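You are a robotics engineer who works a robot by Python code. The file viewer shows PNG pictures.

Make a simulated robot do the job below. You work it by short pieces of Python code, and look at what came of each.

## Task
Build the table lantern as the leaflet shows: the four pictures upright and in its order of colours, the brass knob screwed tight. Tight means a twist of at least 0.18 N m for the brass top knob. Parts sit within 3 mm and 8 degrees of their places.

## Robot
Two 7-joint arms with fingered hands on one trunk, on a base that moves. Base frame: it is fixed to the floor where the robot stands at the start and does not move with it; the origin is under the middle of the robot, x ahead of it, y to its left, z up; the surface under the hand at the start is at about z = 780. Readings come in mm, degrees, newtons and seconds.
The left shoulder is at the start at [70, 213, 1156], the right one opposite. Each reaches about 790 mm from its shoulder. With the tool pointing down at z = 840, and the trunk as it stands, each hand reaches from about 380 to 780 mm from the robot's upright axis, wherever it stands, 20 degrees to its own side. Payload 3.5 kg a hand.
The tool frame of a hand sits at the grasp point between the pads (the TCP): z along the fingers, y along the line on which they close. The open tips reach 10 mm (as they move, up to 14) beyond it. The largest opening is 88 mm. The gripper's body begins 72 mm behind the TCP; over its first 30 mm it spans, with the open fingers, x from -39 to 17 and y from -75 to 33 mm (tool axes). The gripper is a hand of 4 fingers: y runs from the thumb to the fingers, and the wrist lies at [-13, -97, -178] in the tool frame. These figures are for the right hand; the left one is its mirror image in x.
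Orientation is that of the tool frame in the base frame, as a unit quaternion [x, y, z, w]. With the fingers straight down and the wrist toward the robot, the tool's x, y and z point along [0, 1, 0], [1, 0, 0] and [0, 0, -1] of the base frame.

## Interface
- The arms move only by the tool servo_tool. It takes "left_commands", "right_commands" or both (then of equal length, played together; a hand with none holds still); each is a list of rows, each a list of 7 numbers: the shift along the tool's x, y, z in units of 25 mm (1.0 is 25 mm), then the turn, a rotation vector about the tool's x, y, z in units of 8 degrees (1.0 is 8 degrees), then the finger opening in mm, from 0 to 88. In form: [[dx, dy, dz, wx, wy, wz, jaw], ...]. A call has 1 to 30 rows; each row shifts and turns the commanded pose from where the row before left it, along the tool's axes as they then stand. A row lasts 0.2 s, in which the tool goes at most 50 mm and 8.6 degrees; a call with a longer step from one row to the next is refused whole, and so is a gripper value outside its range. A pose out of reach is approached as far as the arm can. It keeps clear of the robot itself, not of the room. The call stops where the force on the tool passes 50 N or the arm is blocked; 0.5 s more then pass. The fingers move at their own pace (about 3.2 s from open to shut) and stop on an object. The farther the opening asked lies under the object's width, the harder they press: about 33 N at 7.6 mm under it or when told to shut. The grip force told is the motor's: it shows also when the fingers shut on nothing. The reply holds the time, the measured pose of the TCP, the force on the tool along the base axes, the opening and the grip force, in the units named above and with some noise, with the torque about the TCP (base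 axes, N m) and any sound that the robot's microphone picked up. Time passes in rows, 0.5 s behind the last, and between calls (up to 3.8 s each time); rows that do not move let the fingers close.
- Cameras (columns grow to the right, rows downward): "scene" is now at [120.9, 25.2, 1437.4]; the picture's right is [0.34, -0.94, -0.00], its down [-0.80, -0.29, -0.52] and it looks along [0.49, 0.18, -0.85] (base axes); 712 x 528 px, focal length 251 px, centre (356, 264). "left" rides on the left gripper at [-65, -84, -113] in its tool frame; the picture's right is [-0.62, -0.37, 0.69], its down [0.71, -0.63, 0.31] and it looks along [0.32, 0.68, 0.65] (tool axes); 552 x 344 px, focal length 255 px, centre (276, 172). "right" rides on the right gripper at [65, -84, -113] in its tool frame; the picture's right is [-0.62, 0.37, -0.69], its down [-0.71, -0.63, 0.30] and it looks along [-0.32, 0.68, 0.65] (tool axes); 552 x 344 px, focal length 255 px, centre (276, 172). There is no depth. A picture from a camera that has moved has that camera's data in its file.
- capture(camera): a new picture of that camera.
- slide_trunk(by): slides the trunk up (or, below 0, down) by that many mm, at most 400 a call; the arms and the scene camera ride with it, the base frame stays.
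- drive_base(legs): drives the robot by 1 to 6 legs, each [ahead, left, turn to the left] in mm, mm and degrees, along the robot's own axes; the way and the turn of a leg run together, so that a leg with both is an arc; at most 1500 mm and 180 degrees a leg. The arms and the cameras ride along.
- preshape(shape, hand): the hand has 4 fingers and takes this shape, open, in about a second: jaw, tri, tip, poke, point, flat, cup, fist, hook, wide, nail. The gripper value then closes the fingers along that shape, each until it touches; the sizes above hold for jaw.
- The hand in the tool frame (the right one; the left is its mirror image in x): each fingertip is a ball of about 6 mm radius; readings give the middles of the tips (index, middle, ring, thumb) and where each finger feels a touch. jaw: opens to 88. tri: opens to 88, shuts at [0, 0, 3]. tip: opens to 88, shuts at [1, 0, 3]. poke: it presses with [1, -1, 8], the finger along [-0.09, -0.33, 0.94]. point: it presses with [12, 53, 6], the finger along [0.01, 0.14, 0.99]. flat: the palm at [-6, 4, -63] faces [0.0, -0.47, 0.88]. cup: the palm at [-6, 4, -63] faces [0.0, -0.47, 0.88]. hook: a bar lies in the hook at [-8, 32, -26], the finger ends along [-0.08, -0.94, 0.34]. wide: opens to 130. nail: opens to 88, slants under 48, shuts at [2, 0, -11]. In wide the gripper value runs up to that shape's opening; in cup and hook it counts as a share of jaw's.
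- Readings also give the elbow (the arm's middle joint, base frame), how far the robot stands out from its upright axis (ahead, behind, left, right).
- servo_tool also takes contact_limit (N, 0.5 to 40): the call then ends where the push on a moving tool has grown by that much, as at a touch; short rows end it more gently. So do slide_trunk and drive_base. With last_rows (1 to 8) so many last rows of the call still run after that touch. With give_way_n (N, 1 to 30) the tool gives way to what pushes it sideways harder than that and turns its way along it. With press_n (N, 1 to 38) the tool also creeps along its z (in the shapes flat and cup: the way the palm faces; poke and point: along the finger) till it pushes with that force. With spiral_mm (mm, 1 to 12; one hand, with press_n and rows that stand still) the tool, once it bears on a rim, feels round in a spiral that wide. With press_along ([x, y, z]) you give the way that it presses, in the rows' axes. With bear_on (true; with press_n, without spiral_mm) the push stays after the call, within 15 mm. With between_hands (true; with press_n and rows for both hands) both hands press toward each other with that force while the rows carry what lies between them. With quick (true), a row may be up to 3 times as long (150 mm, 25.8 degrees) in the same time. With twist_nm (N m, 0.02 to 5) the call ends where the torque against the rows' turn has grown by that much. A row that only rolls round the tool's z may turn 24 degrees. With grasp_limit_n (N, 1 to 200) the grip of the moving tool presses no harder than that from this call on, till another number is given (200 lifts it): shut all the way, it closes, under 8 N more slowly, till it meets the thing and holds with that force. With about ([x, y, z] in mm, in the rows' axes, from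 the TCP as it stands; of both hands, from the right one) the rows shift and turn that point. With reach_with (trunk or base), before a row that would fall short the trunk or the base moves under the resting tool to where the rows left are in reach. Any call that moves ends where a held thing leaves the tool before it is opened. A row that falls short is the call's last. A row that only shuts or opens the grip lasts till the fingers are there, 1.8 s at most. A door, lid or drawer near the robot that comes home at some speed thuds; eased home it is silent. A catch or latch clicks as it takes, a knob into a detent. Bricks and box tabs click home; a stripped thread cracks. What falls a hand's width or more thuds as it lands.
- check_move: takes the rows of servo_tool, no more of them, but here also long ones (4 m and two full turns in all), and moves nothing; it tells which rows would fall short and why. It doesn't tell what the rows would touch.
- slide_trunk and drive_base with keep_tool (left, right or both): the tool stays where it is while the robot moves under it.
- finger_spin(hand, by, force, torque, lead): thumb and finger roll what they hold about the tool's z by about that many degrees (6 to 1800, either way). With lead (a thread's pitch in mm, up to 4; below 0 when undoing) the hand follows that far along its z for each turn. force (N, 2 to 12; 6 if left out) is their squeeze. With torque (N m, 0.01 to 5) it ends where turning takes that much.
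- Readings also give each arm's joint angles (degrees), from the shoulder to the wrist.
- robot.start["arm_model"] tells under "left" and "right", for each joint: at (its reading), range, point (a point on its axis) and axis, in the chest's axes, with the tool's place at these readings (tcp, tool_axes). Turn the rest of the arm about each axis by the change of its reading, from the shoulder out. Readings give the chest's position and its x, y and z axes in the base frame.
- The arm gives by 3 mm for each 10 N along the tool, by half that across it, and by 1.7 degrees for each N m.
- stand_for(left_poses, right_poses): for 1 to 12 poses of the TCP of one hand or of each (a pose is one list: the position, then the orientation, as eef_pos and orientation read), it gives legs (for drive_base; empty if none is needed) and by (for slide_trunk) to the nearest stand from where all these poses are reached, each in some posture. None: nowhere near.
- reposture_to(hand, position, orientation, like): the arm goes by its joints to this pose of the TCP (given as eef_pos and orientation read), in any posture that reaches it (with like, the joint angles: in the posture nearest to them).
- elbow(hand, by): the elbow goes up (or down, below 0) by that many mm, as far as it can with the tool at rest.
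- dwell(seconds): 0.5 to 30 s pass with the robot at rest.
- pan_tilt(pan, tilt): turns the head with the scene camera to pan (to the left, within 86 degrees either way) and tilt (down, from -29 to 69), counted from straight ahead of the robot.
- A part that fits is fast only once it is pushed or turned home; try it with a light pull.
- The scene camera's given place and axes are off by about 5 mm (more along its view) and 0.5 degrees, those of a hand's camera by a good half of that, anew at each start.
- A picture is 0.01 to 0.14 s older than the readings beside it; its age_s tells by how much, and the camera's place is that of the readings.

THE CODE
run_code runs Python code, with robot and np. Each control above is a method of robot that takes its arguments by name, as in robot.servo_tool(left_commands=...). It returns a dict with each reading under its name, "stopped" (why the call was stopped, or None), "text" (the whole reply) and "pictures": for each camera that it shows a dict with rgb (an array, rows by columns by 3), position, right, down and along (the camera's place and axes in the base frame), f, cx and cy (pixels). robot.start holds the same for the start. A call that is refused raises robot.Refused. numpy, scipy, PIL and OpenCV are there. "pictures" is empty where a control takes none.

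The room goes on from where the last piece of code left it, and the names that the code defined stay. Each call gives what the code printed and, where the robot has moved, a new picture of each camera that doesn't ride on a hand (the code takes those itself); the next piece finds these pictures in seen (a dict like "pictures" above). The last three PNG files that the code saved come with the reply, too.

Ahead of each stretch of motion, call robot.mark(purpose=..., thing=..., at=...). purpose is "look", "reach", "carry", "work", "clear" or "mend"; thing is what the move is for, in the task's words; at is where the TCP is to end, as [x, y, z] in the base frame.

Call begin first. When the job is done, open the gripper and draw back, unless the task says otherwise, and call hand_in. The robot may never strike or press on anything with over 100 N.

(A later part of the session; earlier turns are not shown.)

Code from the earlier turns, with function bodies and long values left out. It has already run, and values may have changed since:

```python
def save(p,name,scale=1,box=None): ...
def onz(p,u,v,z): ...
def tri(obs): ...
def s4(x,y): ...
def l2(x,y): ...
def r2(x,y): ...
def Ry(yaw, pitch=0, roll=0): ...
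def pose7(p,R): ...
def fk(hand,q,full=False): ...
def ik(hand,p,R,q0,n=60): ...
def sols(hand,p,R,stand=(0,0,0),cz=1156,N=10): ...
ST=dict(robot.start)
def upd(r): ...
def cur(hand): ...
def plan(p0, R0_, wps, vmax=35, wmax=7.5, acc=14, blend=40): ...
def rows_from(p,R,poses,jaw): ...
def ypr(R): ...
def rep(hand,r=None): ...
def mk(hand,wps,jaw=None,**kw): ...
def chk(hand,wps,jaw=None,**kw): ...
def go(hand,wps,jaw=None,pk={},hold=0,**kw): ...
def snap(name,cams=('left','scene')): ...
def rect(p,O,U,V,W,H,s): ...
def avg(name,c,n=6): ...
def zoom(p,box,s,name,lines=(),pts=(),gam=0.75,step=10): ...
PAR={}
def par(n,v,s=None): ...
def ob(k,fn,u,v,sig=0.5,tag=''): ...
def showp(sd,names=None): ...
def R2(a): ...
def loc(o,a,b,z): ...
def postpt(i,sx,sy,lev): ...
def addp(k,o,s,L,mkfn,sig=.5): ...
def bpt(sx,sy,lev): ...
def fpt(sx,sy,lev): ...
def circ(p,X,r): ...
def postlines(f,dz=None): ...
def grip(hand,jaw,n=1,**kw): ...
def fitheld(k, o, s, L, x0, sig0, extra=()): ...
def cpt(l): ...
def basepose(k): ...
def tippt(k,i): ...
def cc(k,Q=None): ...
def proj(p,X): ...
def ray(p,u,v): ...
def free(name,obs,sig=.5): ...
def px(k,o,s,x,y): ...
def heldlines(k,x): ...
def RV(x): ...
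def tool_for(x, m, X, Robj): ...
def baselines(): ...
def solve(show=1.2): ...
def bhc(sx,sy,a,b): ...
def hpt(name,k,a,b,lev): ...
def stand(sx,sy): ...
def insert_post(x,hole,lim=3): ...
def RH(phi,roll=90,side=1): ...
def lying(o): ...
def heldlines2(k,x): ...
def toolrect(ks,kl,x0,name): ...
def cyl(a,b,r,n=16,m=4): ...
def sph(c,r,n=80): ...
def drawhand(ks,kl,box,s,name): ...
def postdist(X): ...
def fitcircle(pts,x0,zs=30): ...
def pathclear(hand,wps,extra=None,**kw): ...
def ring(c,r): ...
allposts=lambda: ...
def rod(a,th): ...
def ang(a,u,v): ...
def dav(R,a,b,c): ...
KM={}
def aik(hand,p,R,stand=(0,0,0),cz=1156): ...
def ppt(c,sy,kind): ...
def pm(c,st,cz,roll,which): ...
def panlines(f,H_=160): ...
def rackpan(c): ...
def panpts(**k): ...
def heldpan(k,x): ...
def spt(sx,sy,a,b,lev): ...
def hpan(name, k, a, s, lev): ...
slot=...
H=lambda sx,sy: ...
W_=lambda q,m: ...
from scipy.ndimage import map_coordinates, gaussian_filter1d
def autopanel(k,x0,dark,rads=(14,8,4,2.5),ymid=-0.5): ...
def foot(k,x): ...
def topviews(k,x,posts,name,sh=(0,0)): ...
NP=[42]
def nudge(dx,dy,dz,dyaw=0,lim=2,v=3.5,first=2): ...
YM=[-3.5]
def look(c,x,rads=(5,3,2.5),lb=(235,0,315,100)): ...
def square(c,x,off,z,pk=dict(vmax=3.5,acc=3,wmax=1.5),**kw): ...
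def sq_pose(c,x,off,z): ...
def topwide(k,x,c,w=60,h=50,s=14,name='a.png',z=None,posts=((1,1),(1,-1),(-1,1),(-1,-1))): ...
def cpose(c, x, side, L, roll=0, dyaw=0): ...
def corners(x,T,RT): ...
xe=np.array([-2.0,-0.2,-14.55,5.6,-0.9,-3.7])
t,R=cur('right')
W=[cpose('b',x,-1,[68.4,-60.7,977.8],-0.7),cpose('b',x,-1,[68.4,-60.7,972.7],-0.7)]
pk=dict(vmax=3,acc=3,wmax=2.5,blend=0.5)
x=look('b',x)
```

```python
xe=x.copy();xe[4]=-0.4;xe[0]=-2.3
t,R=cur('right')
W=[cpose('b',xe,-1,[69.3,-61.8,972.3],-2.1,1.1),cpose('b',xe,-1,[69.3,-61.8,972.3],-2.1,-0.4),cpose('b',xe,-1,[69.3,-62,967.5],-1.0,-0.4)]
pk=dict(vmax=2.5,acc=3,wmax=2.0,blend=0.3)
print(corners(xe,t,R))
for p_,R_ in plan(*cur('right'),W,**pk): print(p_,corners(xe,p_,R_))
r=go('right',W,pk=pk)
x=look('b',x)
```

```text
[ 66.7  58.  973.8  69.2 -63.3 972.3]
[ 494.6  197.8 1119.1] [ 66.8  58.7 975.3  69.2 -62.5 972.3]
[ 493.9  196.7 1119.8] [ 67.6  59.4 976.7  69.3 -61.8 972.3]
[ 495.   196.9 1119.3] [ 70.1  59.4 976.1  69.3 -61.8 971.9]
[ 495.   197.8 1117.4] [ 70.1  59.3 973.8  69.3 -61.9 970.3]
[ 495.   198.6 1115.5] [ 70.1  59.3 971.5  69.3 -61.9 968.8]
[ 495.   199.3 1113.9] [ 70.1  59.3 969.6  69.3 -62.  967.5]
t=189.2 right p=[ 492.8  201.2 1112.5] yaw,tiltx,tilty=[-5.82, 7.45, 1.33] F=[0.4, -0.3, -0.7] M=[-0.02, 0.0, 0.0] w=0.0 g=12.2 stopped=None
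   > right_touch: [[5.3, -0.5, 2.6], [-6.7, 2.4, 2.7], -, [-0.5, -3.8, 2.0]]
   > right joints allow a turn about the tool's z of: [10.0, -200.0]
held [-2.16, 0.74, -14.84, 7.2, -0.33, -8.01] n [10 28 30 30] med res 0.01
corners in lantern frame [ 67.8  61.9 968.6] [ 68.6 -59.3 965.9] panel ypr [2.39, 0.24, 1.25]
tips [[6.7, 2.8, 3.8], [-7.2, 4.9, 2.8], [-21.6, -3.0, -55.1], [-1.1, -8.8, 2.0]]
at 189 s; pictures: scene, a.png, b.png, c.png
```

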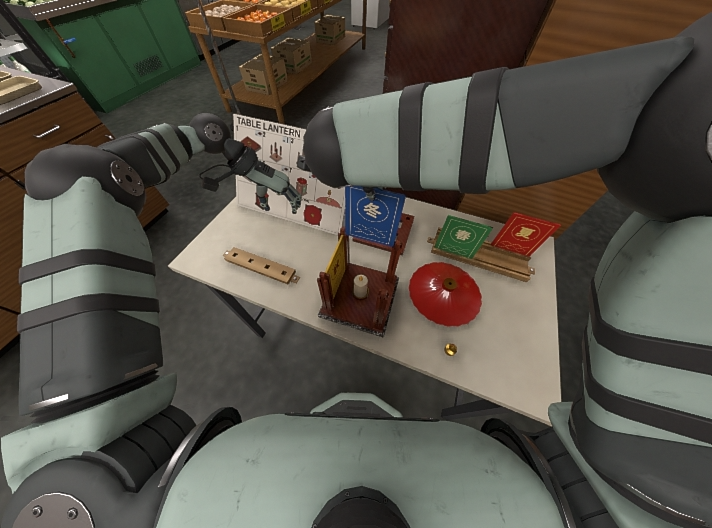

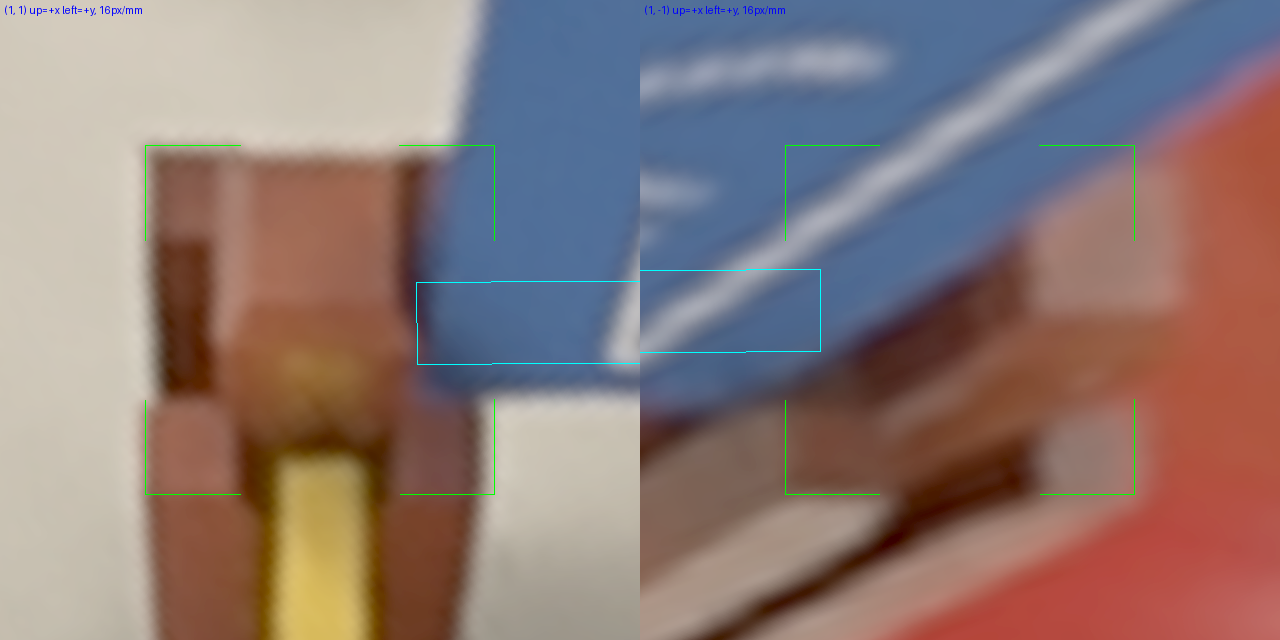

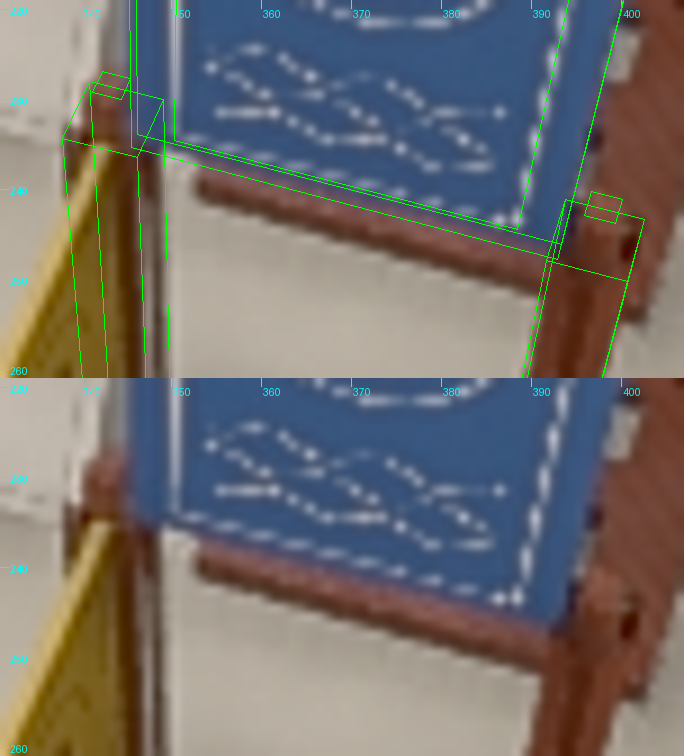

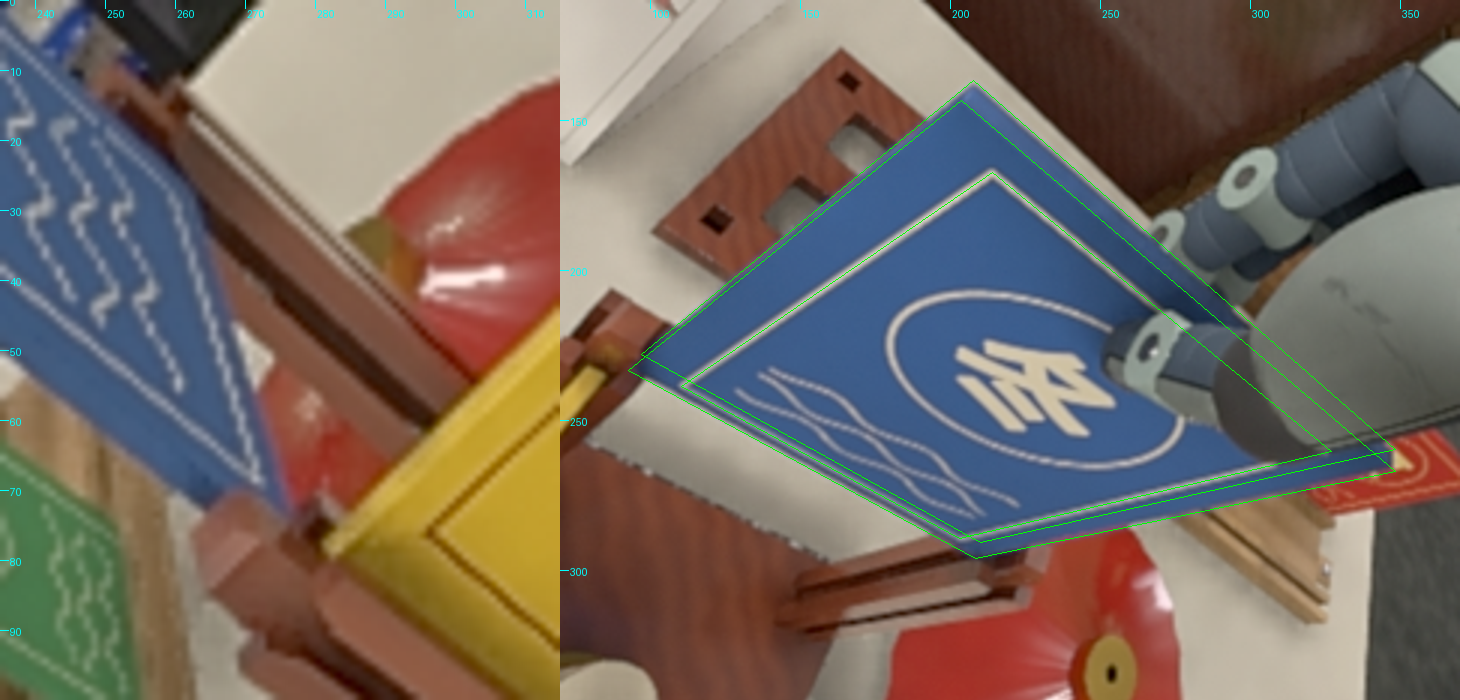

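```python
W=[cpose('b',x,-1,[68.0,-61.0,950],0),cpose('b',x,-1,[68.0,-61.0,885],0)]
pk=dict(vmax=10,acc=3,wmax=2.0,blend=5)
r=go('right',W,pk=pk)
x=look('b',x)
```

```text
t=192.0 right p=[ 495.1  201.1 1032.3] yaw,tiltx,tilty=[-6.21, 6.89, -0.13] F=[0.5, -0.3, -0.6] M=[0.01, 0.02, 0.0] w=0.1 g=11.9 stopped=None
   > right_touch: [[6.0, 0.3, 2.8], [-7.6, 2.2, 3.9], -, [-0.4, -4.2, 2.0]]
   > right joints allow a turn about the tool's z of: [10.0, -240.0]
held [-2.11, 0.76, -14.82, 7.34, -0.19, -7.31] n [11 28 30 30] med res 0.0
corners in lantern frame [ 69.6  58.8 887.1] [ 67.8 -62.5 887.1] panel ypr [1.16, -0.41, -0.0]
tips [[6.7, 2.8, 3.8], [-7.2, 4.9, 2.8], [-21.6, -3.0, -55.1], [-1.1, -8.8, 2.0]]
at 192 s; pictures: scene, a.png, b.png, c.png
```

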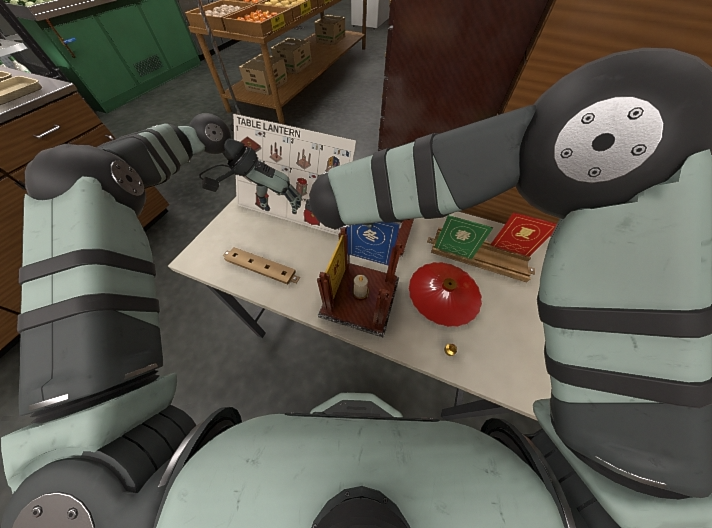

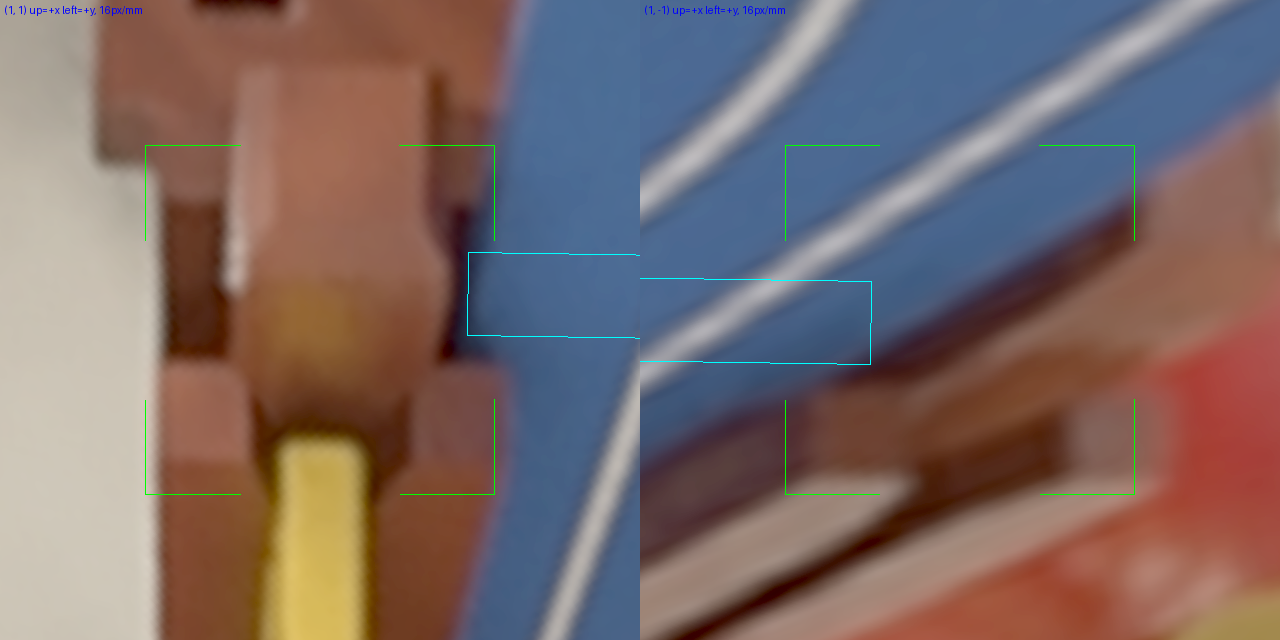

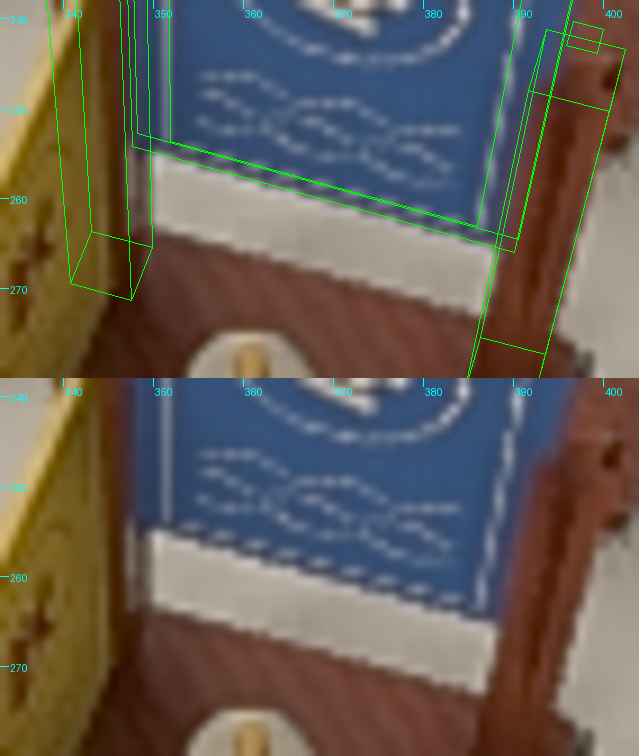

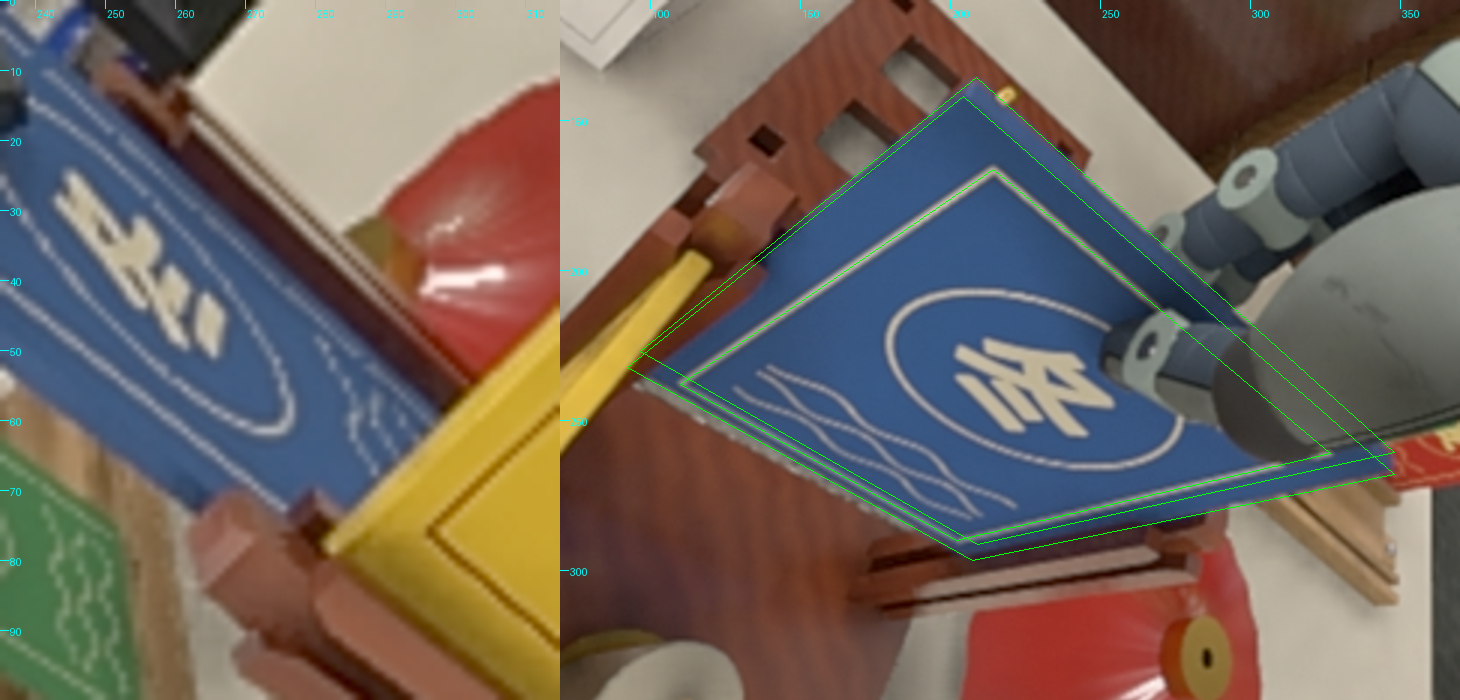

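```python
t,R=cur('right');R=RV([0,0,0.5])@R
W=[(t+[0,0.5,-76],R)]
pathclear('right',W,vmax=10)
r=go('right',W,pk=dict(vmax=5,acc=4),contact_limit=2.5)
x=look('b',x)
```

```text
post clearance [67.1 62.2 56.6 49.3 42.7 37.6 34.3 30.8] zmin [1018.2 1008.6  999.1  989.5  980.   970.4  960.9  951.5]
t=196.1 right p=[493.9 203.4 959.1] yaw,tiltx,tilty=[-5.55, 7.13, -0.18] F=[0.5, 0.7, 0.6] M=[0.03, 0.0, -0.01] w=0.1 g=11.8 stopped=stopped in row 17 (right hand): the force on the tool changed by as much as was asked; the commanded pose now lies on the row's line, as far along as the tool got
   > right_touch: [[6.2, -0.7, 2.9], [-7.9, 1.0, 3.4], -, [-0.9, -5.2, 2.4]]
   > right joints allow a turn about the tool's z of: [10.0, -230.0]
   > stopped in row 17 (right hand): the force on the tool changed by as much as was asked; the commanded pose now lies on the row's line, as far along as the tool got
held [-2.16, 0.41, -14.75, 7.08, -0.33, -6.28] n [10 29 28 20] med res 0.01
corners in lantern frame [ 69.7  60.5 813.5] [ 67.  -60.7 814. ] panel ypr [0.76, -0.0, -0.21]
tips [[6.7, 2.8, 3.8], [-8.0, 4.9, 3.5], [-21.6, -3.0, -55.1], [0.0, -9.2, 1.8]]
at 196 s; pictures: scene, a.png, b.png, c.png
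```

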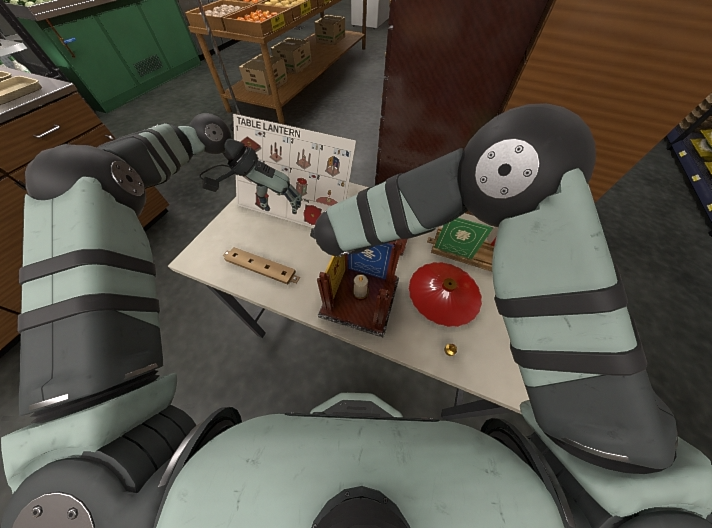

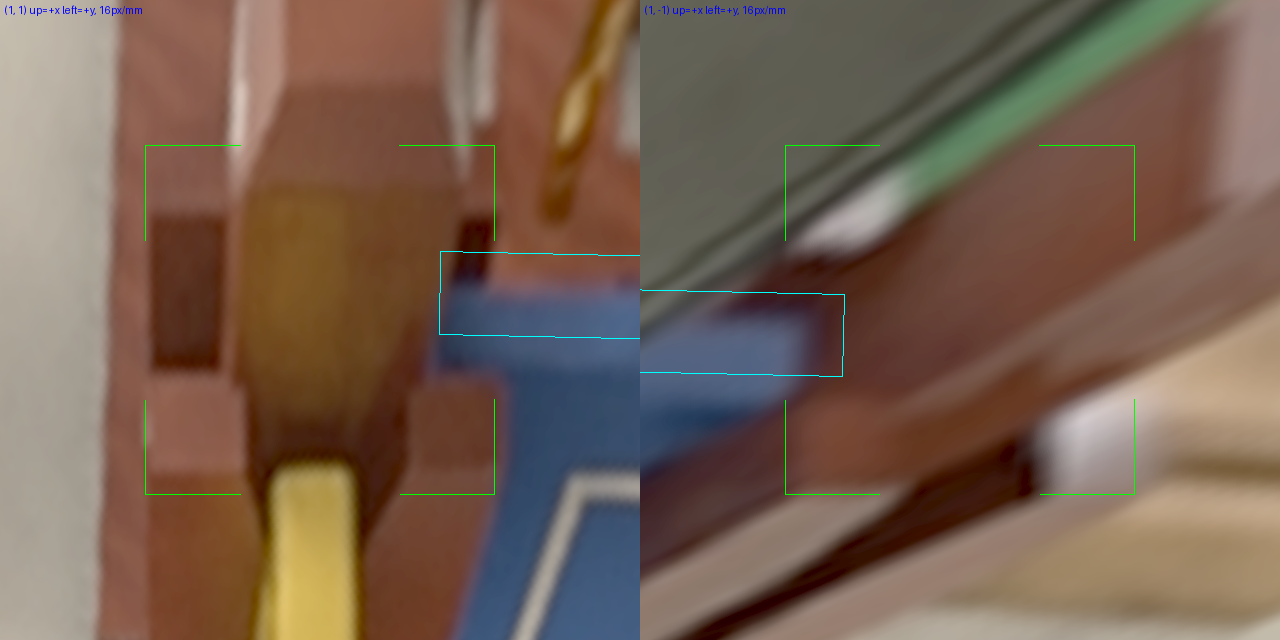

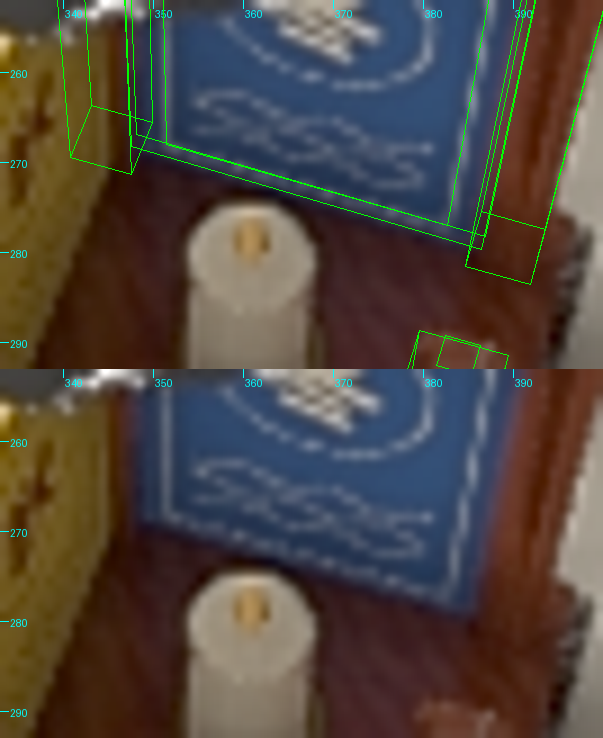

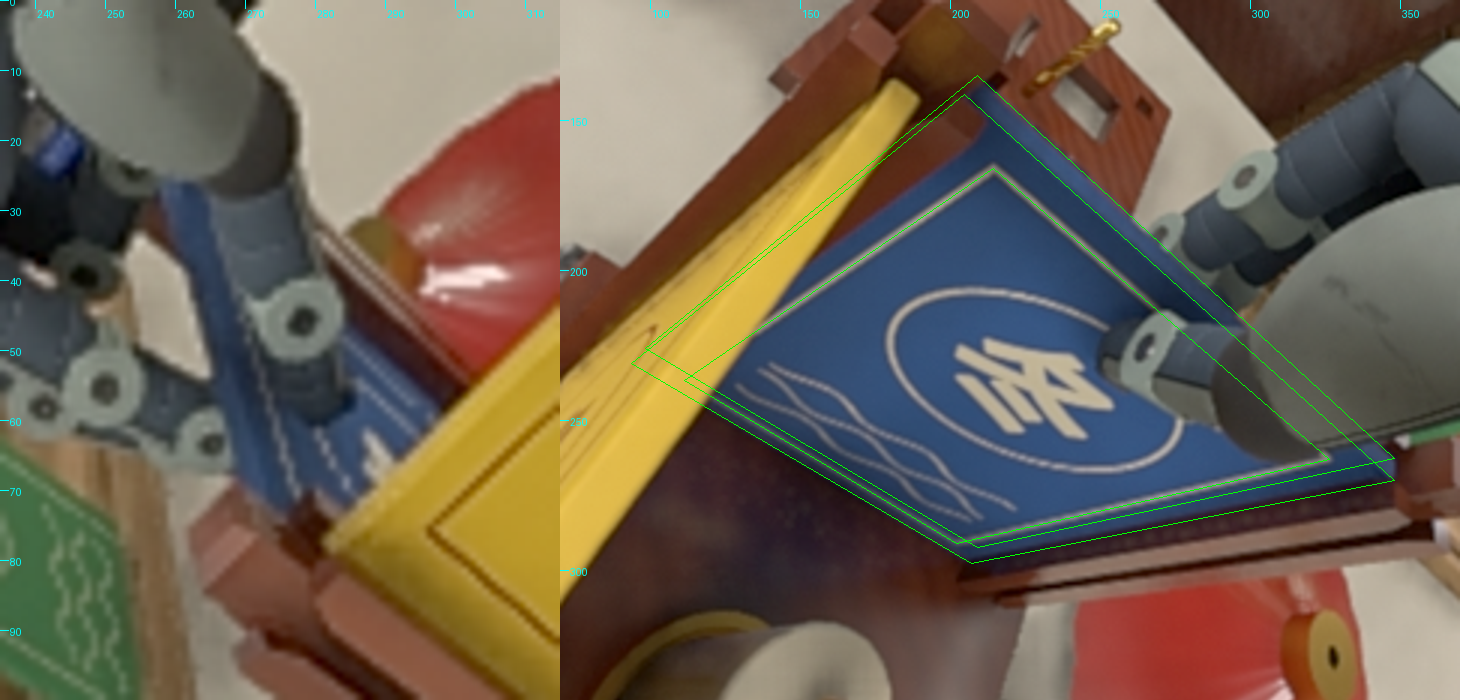

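```python
print(ST['right_joint_angles'] if 'right_joint_angles' in ST else list(ST.keys()))
print(KM['right']['lo'],KM['right']['hi'])
S0=(-1,62,17.6)
for S in [S0,(-1,62,30),(0,130,17.6),(40,150,17.6),(60,160,10),(60,200,0),(60,200,15),(80,260,0)]:
    out=[]
    for yaw in (-8,2,172,182):
        out.append([round(aik('right',np.r_[slot['r'][0],z],Ry(yaw,5),S)[0]) for z in (1145,958)])
    g=[round(aik('right',np.r_[slot['g'][0],z],Ry(88,5),S)[0]) for z in (1145,958)]
    pk_=[round(aik('right',np.r_[PAR['pan_'+c],z],Ry(-2.3),S)[0]) for c in 'rg' for z in (930,1130)]
    fr=[round(aik(h,[705,205,805],Ry(y),S)[0]) for h,y in (('right',0),('right',45),('right',90),('left',0),('left',-45),('left',-90))]
    print(S,'front',out,'right',g,'picks',pk_,'frame',fr)
```

```text
['stopped', 'text', 't', 'left_eef_pos', 'left_orientation', 'left_wrist_force', 'left_moment', 'left_width', 'left_gripper_force', 'left_shape', 'left_fingertips', 'left_joint angles', 'left_elbow', 'right_eef_pos', 'right_orientation', 'right_wrist_force', 'right_moment', 'right_width', 'right_gripper_force', 'right_shape', 'right_fingertips', 'right_joint angles', 'right_elbow', 'trunk travel left (down, up)', 'robot x, y, heading', 'stands out', 'chest position', 'chest axes', 'head pan, tilt', 'pictures', 'arm_model', "left joints allow a turn about the tool's z of", 'left_mean force', 'left_touch', 'right_mean force', 'heard', 'stopped in row 9 (left hand)', 'stopped in row 11 (left hand)', 'stopped in row 10 (left hand)', 'stopped in row 12 (left hand)', "right joints allow a turn about the tool's z of", 'right_touch', 'stopped in row 12 (right hand)', 'stopped in row 21 (right hand)', 'stopped in row 17 (right hand)']
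[ -66.  -23. -147.    2.  -84. -115. -172.] [170. 147. 147. 144.  84. 115. 172.]
(-1, 62, 17.6) front [[6, -5], [8, 3], [24, 25], [16, 18]] right [33, 24] picks [33, 22, 45, 26] frame [-50, -50, -50, -50, -50, -50]
(-1, 62, 30) front [[4, 11], [6, 10], [33, 40], [16, 33]] right [22, 12] picks [46, 37, 38, 20] frame [14, 12, -50, -50, -50, -50]
(0, 130, 17.6) front [[5, 8], [7, 5], [28, 34], [20, 27]] right [27, 18] picks [24, 9, 45, 23] frame [-50, -50, -50, -50, -50, -50]
(40, 150, 17.6) front [[3, 2], [5, -3], [32, 34], [27, 32]] right [17, 7] picks [41, 31, 39, 17] frame [34, 29, -50, -50, -50, -50]
(60, 160, 10) front [[3, -35], [6, -1], [32, 33], [20, 27]] right [19, 9] picks [39, 29, 42, 21] frame [30, 25, -50, -50, -50, -50]
(60, 200, 0) front [[6, -5], [9, -3], [26, 25], [20, 20]] right [26, 17] picks [13, -50, 48, 29] frame [16, 3, -50, 23, 11, -50]
(60, 200, 15) front [[1, -50], [0, -50], [31, 25], [25, 27]] right [14, 3] picks [37, 27, 37, 18] frame [37, 40, -50, -50, -50, -50]
(80, 260, 0) front [[0, -50], [-3, -50], [26, 28], [22, 23]] right [21, 12] picks [6, -50, 46, 26] frame [34, 28, -50, 16, 12, -50]
at 196 s; pictures: none, as the robot has not moved
```

```python
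t,R=cur('right')
Pg=np.r_[PAR['pan_g'],930];Rb=Ry(PAR['pan'][0])
W=[(t+[0,0,65],None),(Pg+[0,0,90],Rb),(Pg+[0,0,45],Rb)]
pk=dict(vmax=40,acc=10,wmax=8,blend=28)
chk('right',W,32,**pk);pathclear('right',W,**pk)
robot.mark(purpose='clear',thing='blue picture panel',at=(t+[0,0,65]).tolist())
grip('right',32,1)
robot.mark(purpose='reach',thing='green picture panel',at=Pg.tolist())
r=go('right',W,32,pk=pk)
n=str(NP[0]);NP[0]+=1
for cam in ('right','left','scene'): avg(n,cam,3)
t,R=cur('right')
zoom(cc(n+'_r'),(0,0,552,344),2,'a.png',rackpan('r')+rackpan('g')+[[t,Pg]],step=50)
zoom(cc(n+'_s'),(300,210,420,345),7,'b.png',allposts(),gam=.7)
zoom(cc(n+'_l'),(230,0,400,160),6,'c.png',[],gam=.7)
print(n)
```

```text
14 every row is in reach
right fingertips at the last pose, as now bent (base frame): [[669.0, -26.0, 971.0], [670.0, -41.0, 972.0], [661.0, -54.0, 1030.0], [657.0, -33.0, 973.0]]
post clearance [ 36.2  43.   60.   63.3  36.5  32.4  55.2  89.4 124.6 149.7 166.6 159.1 147.2 142.3] zmin [ 960.9  977.4 1002.2 1018.7 1019.3 1019.4 1019.5 1019.6 1019.8 1019.9 1016.3  998.2  981.8  975. ]
t=197.7 right p=[493.4 203.2 959.3] yaw,tiltx,tilty=[-5.72, 7.13, -0.19] F=[-1.2, -0.3, 0.1] M=[-0.02, 0.05, 0.0] w=30.9 g=0.1 stopped=None
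   > left_mean force: [-0.09, -0.23, -0.08]
   > right_mean force: [0.21, 0.07, -0.06]
   > right joints allow a turn about the tool's z of: [10.0, -230.0]
   tips [[7.2, 22.4, 3.5], [-8.2, 22.0, 2.8], [-21.5, -5.8, -46.6], [0.4, -23.3, 3.5]]
t=201.6 right p=[667.6 -32.1 975.2] yaw,tiltx,tilty=[-2.11, -0.09, -0.24] F=[-0.8, 0.5, -0.1] M=[-0.01, 0.0, -0.03] w=30.4 g=0.0 stopped=None
   > right joints allow a turn about the tool's z of: [70.0, -120.0]
69
at 202 s; pictures: scene, a.png, b.png, c.png
```

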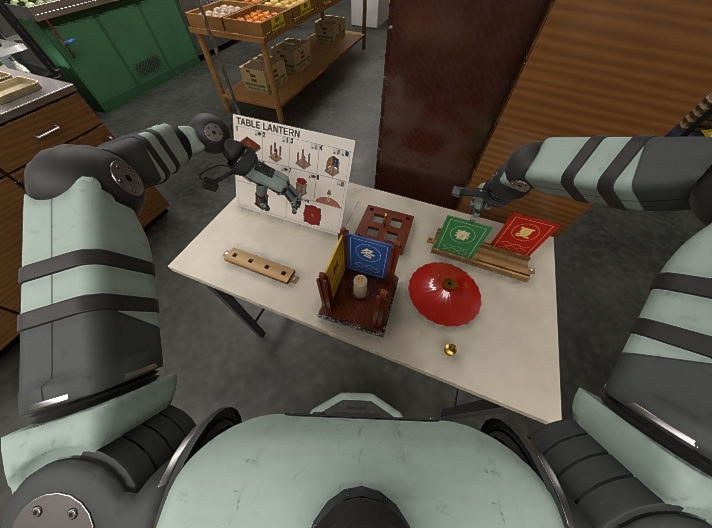

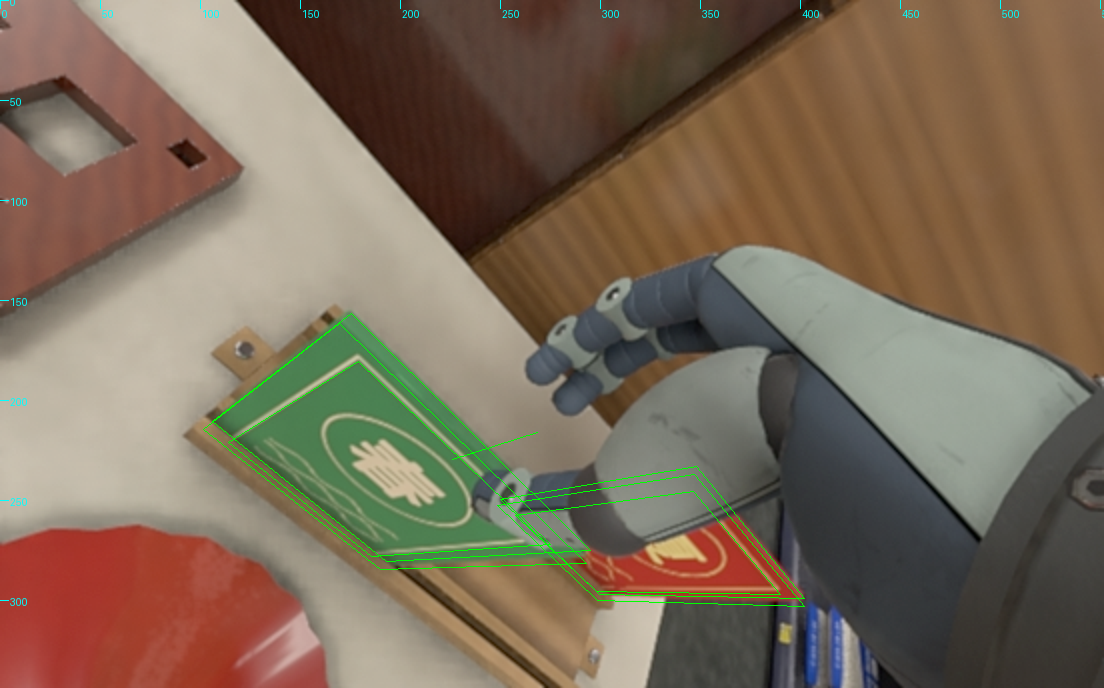

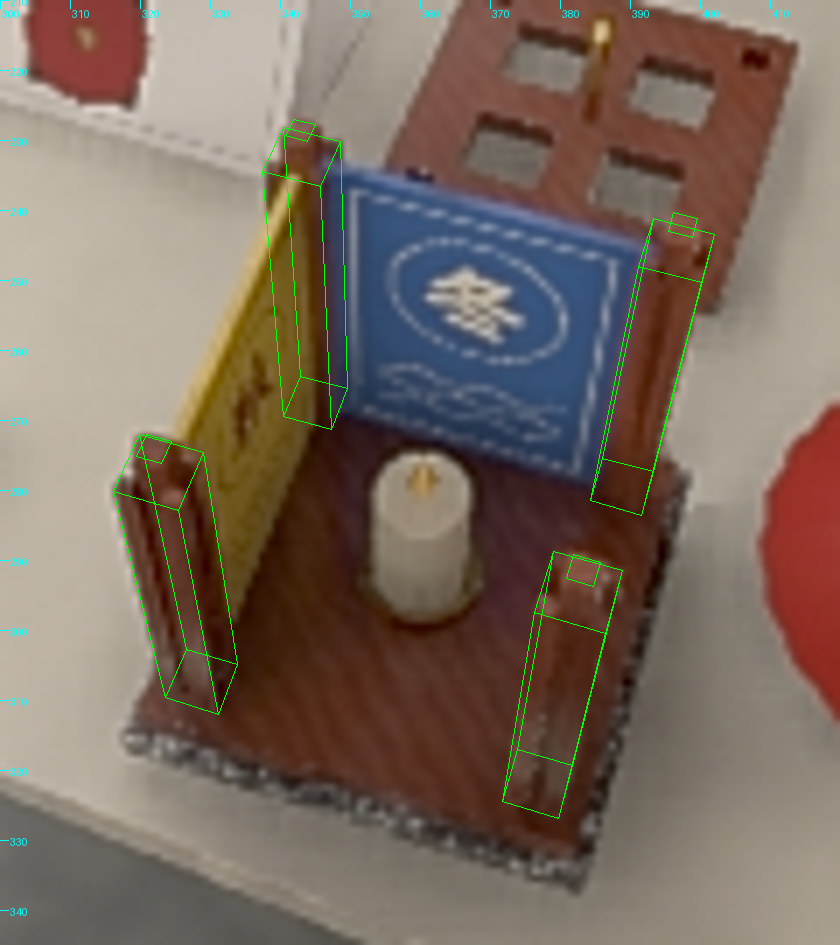

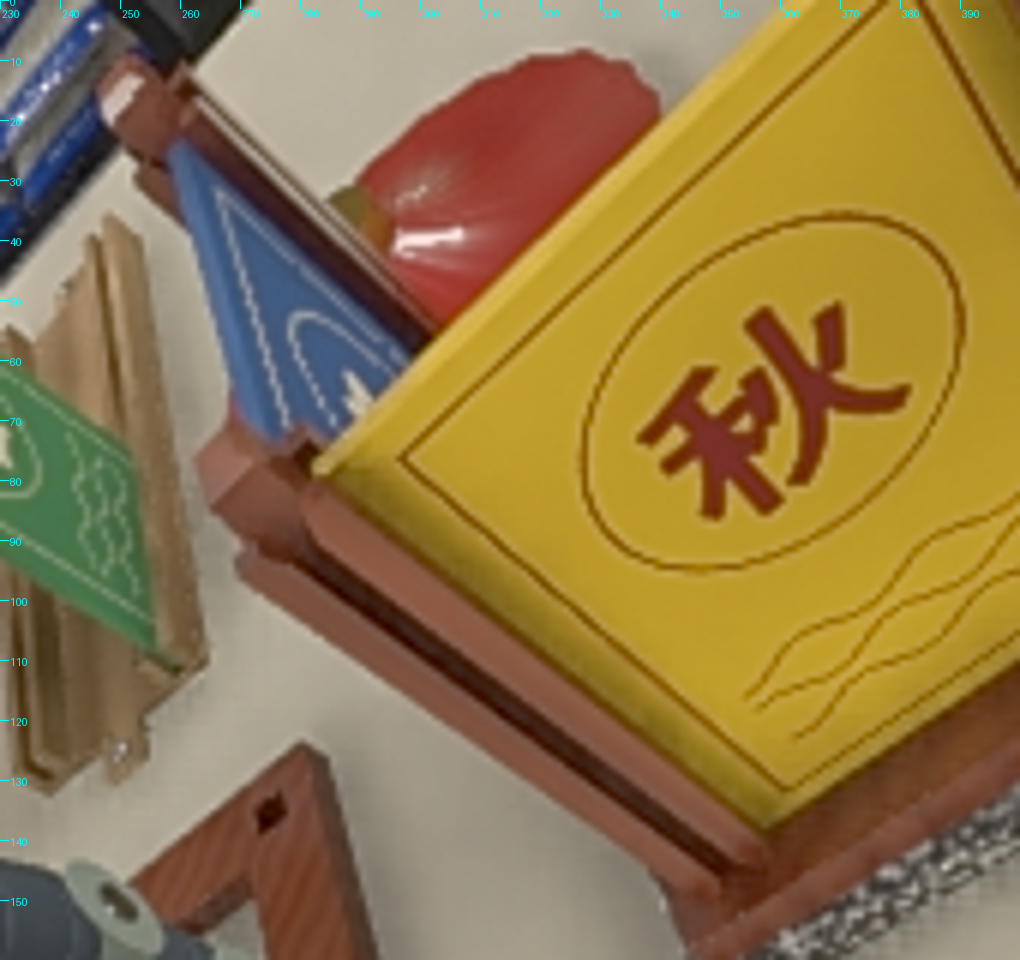

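```python
r=go('right',[(Pg+[1.0,0.5,0],Rb)],pk=dict(vmax=16,acc=8))
grip('right',0,4,grasp_limit_n=8)
n=str(NP[0]);NP[0]+=1
avg(n,'right',3)
YM[0]=(ST['right_fingertips'][0][1]/2+ST['right_fingertips'][1][1]/2+ST['right_fingertips'][3][1])/2
x=autopanel(n+'_r',[0,YM[0],-16.5,0,0,0],False,rads=(4,2.5),ymid=YM[0])
zoom(cc(n+'_r'),(0,0,552,344),2,'a.png',heldpan(n+'_r',x),step=50)
```

```text
t=203.1 right p=[667.1 -32.5 930.8] yaw,tiltx,tilty=[-2.27, 0.09, 0.4] F=[-0.1, 0.8, -0.1] M=[0.02, 0.0, 0.02] w=30.4 g=0.0 stopped=None
   > right joints allow a turn about the tool's z of: [70.0, -110.0]
t=205.2 right p=[667.6 -32.3 930.3] yaw,tiltx,tilty=[-2.11, 0.09, 0.4] F=[0.5, -0.3, 0.2] M=[-0.03, 0.01, 0.01] w=0.7 g=8.6 stopped=None
   > left_mean force: [-0.05, 0.18, 0.14]
   > right_mean force: [0.15, 0.08, -0.18]
   > right_touch: [[7.0, 1.9, 4.1], [-7.2, 2.5, 2.8], -, [-0.2, -2.8, 2.0]]
   > right joints allow a turn about the tool's z of: [70.0, -110.0]
   tips [[7.0, 5.7, 3.6], [-6.8, 7.2, 2.2], [-20.6, -6.1, -52.6], [-0.7, -7.3, 1.9]]
held [-0.41, 0.49, -15.35, -0.15, -0.84, -0.25] n [12 30  2 30] med res 0.09
at 205 s; pictures: scene, a.png
```

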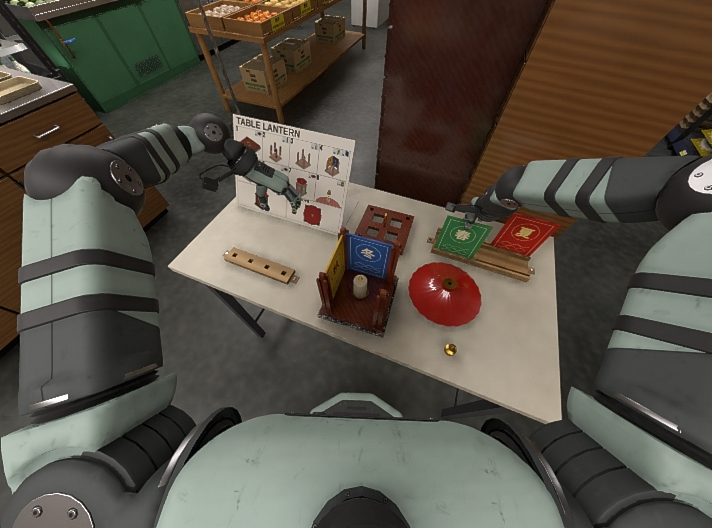

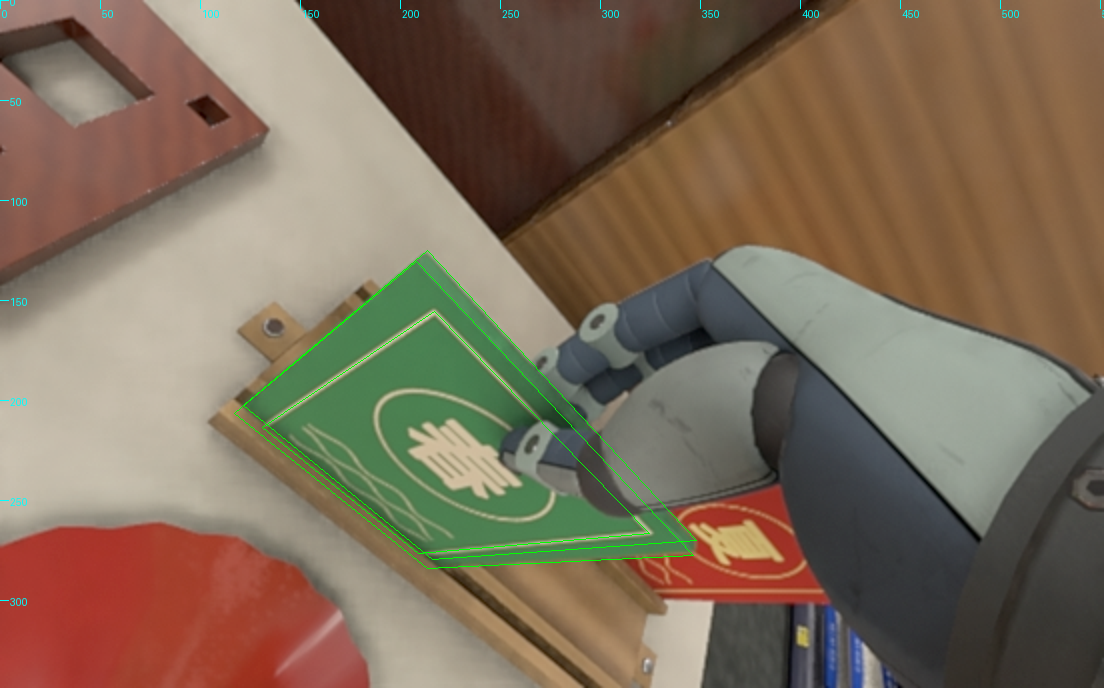

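```python
def coarse(k,x0):
    p=cc(k);t,R=p['tcp'];yaw_,zt,fw,ft,pw,th=PAR['pan'];G=p['rgb'].astype(float)@[.33,.5,.17]
    from scipy.ndimage import gaussian_filter
    G=np.clip(gaussian_filter(G,1.2)-gaussian_filter(G,3.5),-5,14)
    C=np.array([(fw,-th,ft),(-fw,-th,ft),(-fw,-th,160-ft),(fw,-th,160-ft),(fw,-th,ft)])
    M=np.array([C[i]+(C[i+1]-C[i])*s for i in range(4) for s in np.linspace(.02,.98 if i else .35,20)])
    g=np.array([0,0,18.]);x0=np.array(x0,float);pg=x0[:3]+RV(x0[3:])@g;best=(-1e9,None)
    for dy in (-2,0,1.5):
      for rx in np.arange(-4,10,.7):
        for ry in np.arange(-5,5.1,.8):
            for rz in np.arange(-13,8,1.):
                Q=RV([rx,ry,rz]);o=pg+[0,dy,0]-Q@g;uv=proj(p,t+(o+M@Q.T)@R.T)
                s=map_coordinates(G,[uv[:,1]-.5,uv[:,0]-.5],order=1).sum()
                if s>best[0]: best=(s,np.r_[o,rx,ry,rz])
    return best[1]
def look2(c,x,**kw):
    avg('tmp','right',1);x=coarse('tmp_r',x)
    T_=ST['right_fingertips'];YM[0]=0.5*YM[0]+0.5*(T_[0][1]/2+T_[1][1]/2+T_[3][1])/2
    return look(c,x,rads=(3,2.5),**kw)
robot.mark(purpose='carry',thing='green picture panel',at=[426,130,958])
t,R=cur('right')
W=[(t+[0,0,95],None),(np.r_[slot['g'][0]+[35,-60],1156],Ry(80)),(np.r_[slot['g'][0]+[0,0],1156],Ry(92.0)),(np.r_[slot['g'][0],1142],Ry(92.0))]
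pk=dict(vmax=30,acc=6,wmax=7,blend=35)
PM=np.array([[a,0,z] for a in np.linspace(-61,61,9) for z in (145,120,90)])
pathclear('right',W,PM,**pk)
chk('right',W,0,**pk)
r=go('right',W,pk=pk)
x=look2('g',x)
```

```text
post clearance [118.  123.2 132.7 147.3 165.1 175.1 153.7 129.9 107.1  86.3  68.4  55.7  50.4  47.8  53.5  60.5  63.8  51.7  34.8  23.9  20.   11.9   7.9] zmin [ 788.9  798.7  814.3  835.6  861.3  881.8  895.   905.7  916.4  927.2  937.9  948.7  959.4  970.2  980.9  991.6 1002.  1008.7 1011.  1011.  1009.2
 1001.   997. ]
23 every row is in reach
right fingertips at the last pose, as now bent (base frame): [[420.0, 138.0, 1137.0], [434.0, 140.0, 1138.0], [448.0, 127.0, 1193.0], [427.0, 126.0, 1139.0]]
t=210.2 right p=[ 426.1  131.1 1142. ] yaw,tiltx,tilty=[91.72, -0.23, -0.0] F=[-0.3, 0.0, -0.7] M=[0.0, 0.01, -0.01] w=0.5 g=7.8 stopped=None
   > right_touch: [[8.6, 2.1, 2.2], [-7.5, 3.4, 3.3], -, [0.3, -2.9, 2.2]]
   > right joints allow a turn about the tool's z of: [130.0, -160.0]
held [-0.46, 0.68, -15.88, 1.84, 0.3, -2.43] n [12 30 30 30] med res 0.02
corners in lantern frame [-61.6 -74.1 998.5] [ 59.6 -69.6 997.4] panel ypr [94.17, -0.42, -1.9]
tips [[8.8, 5.6, 2.9], [-8.1, 7.4, 2.9], [-21.1, -4.6, -54.8], [-0.4, -6.4, 3.2]]
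at 210 s; pictures: scene, a.png, b.png, c.png
```

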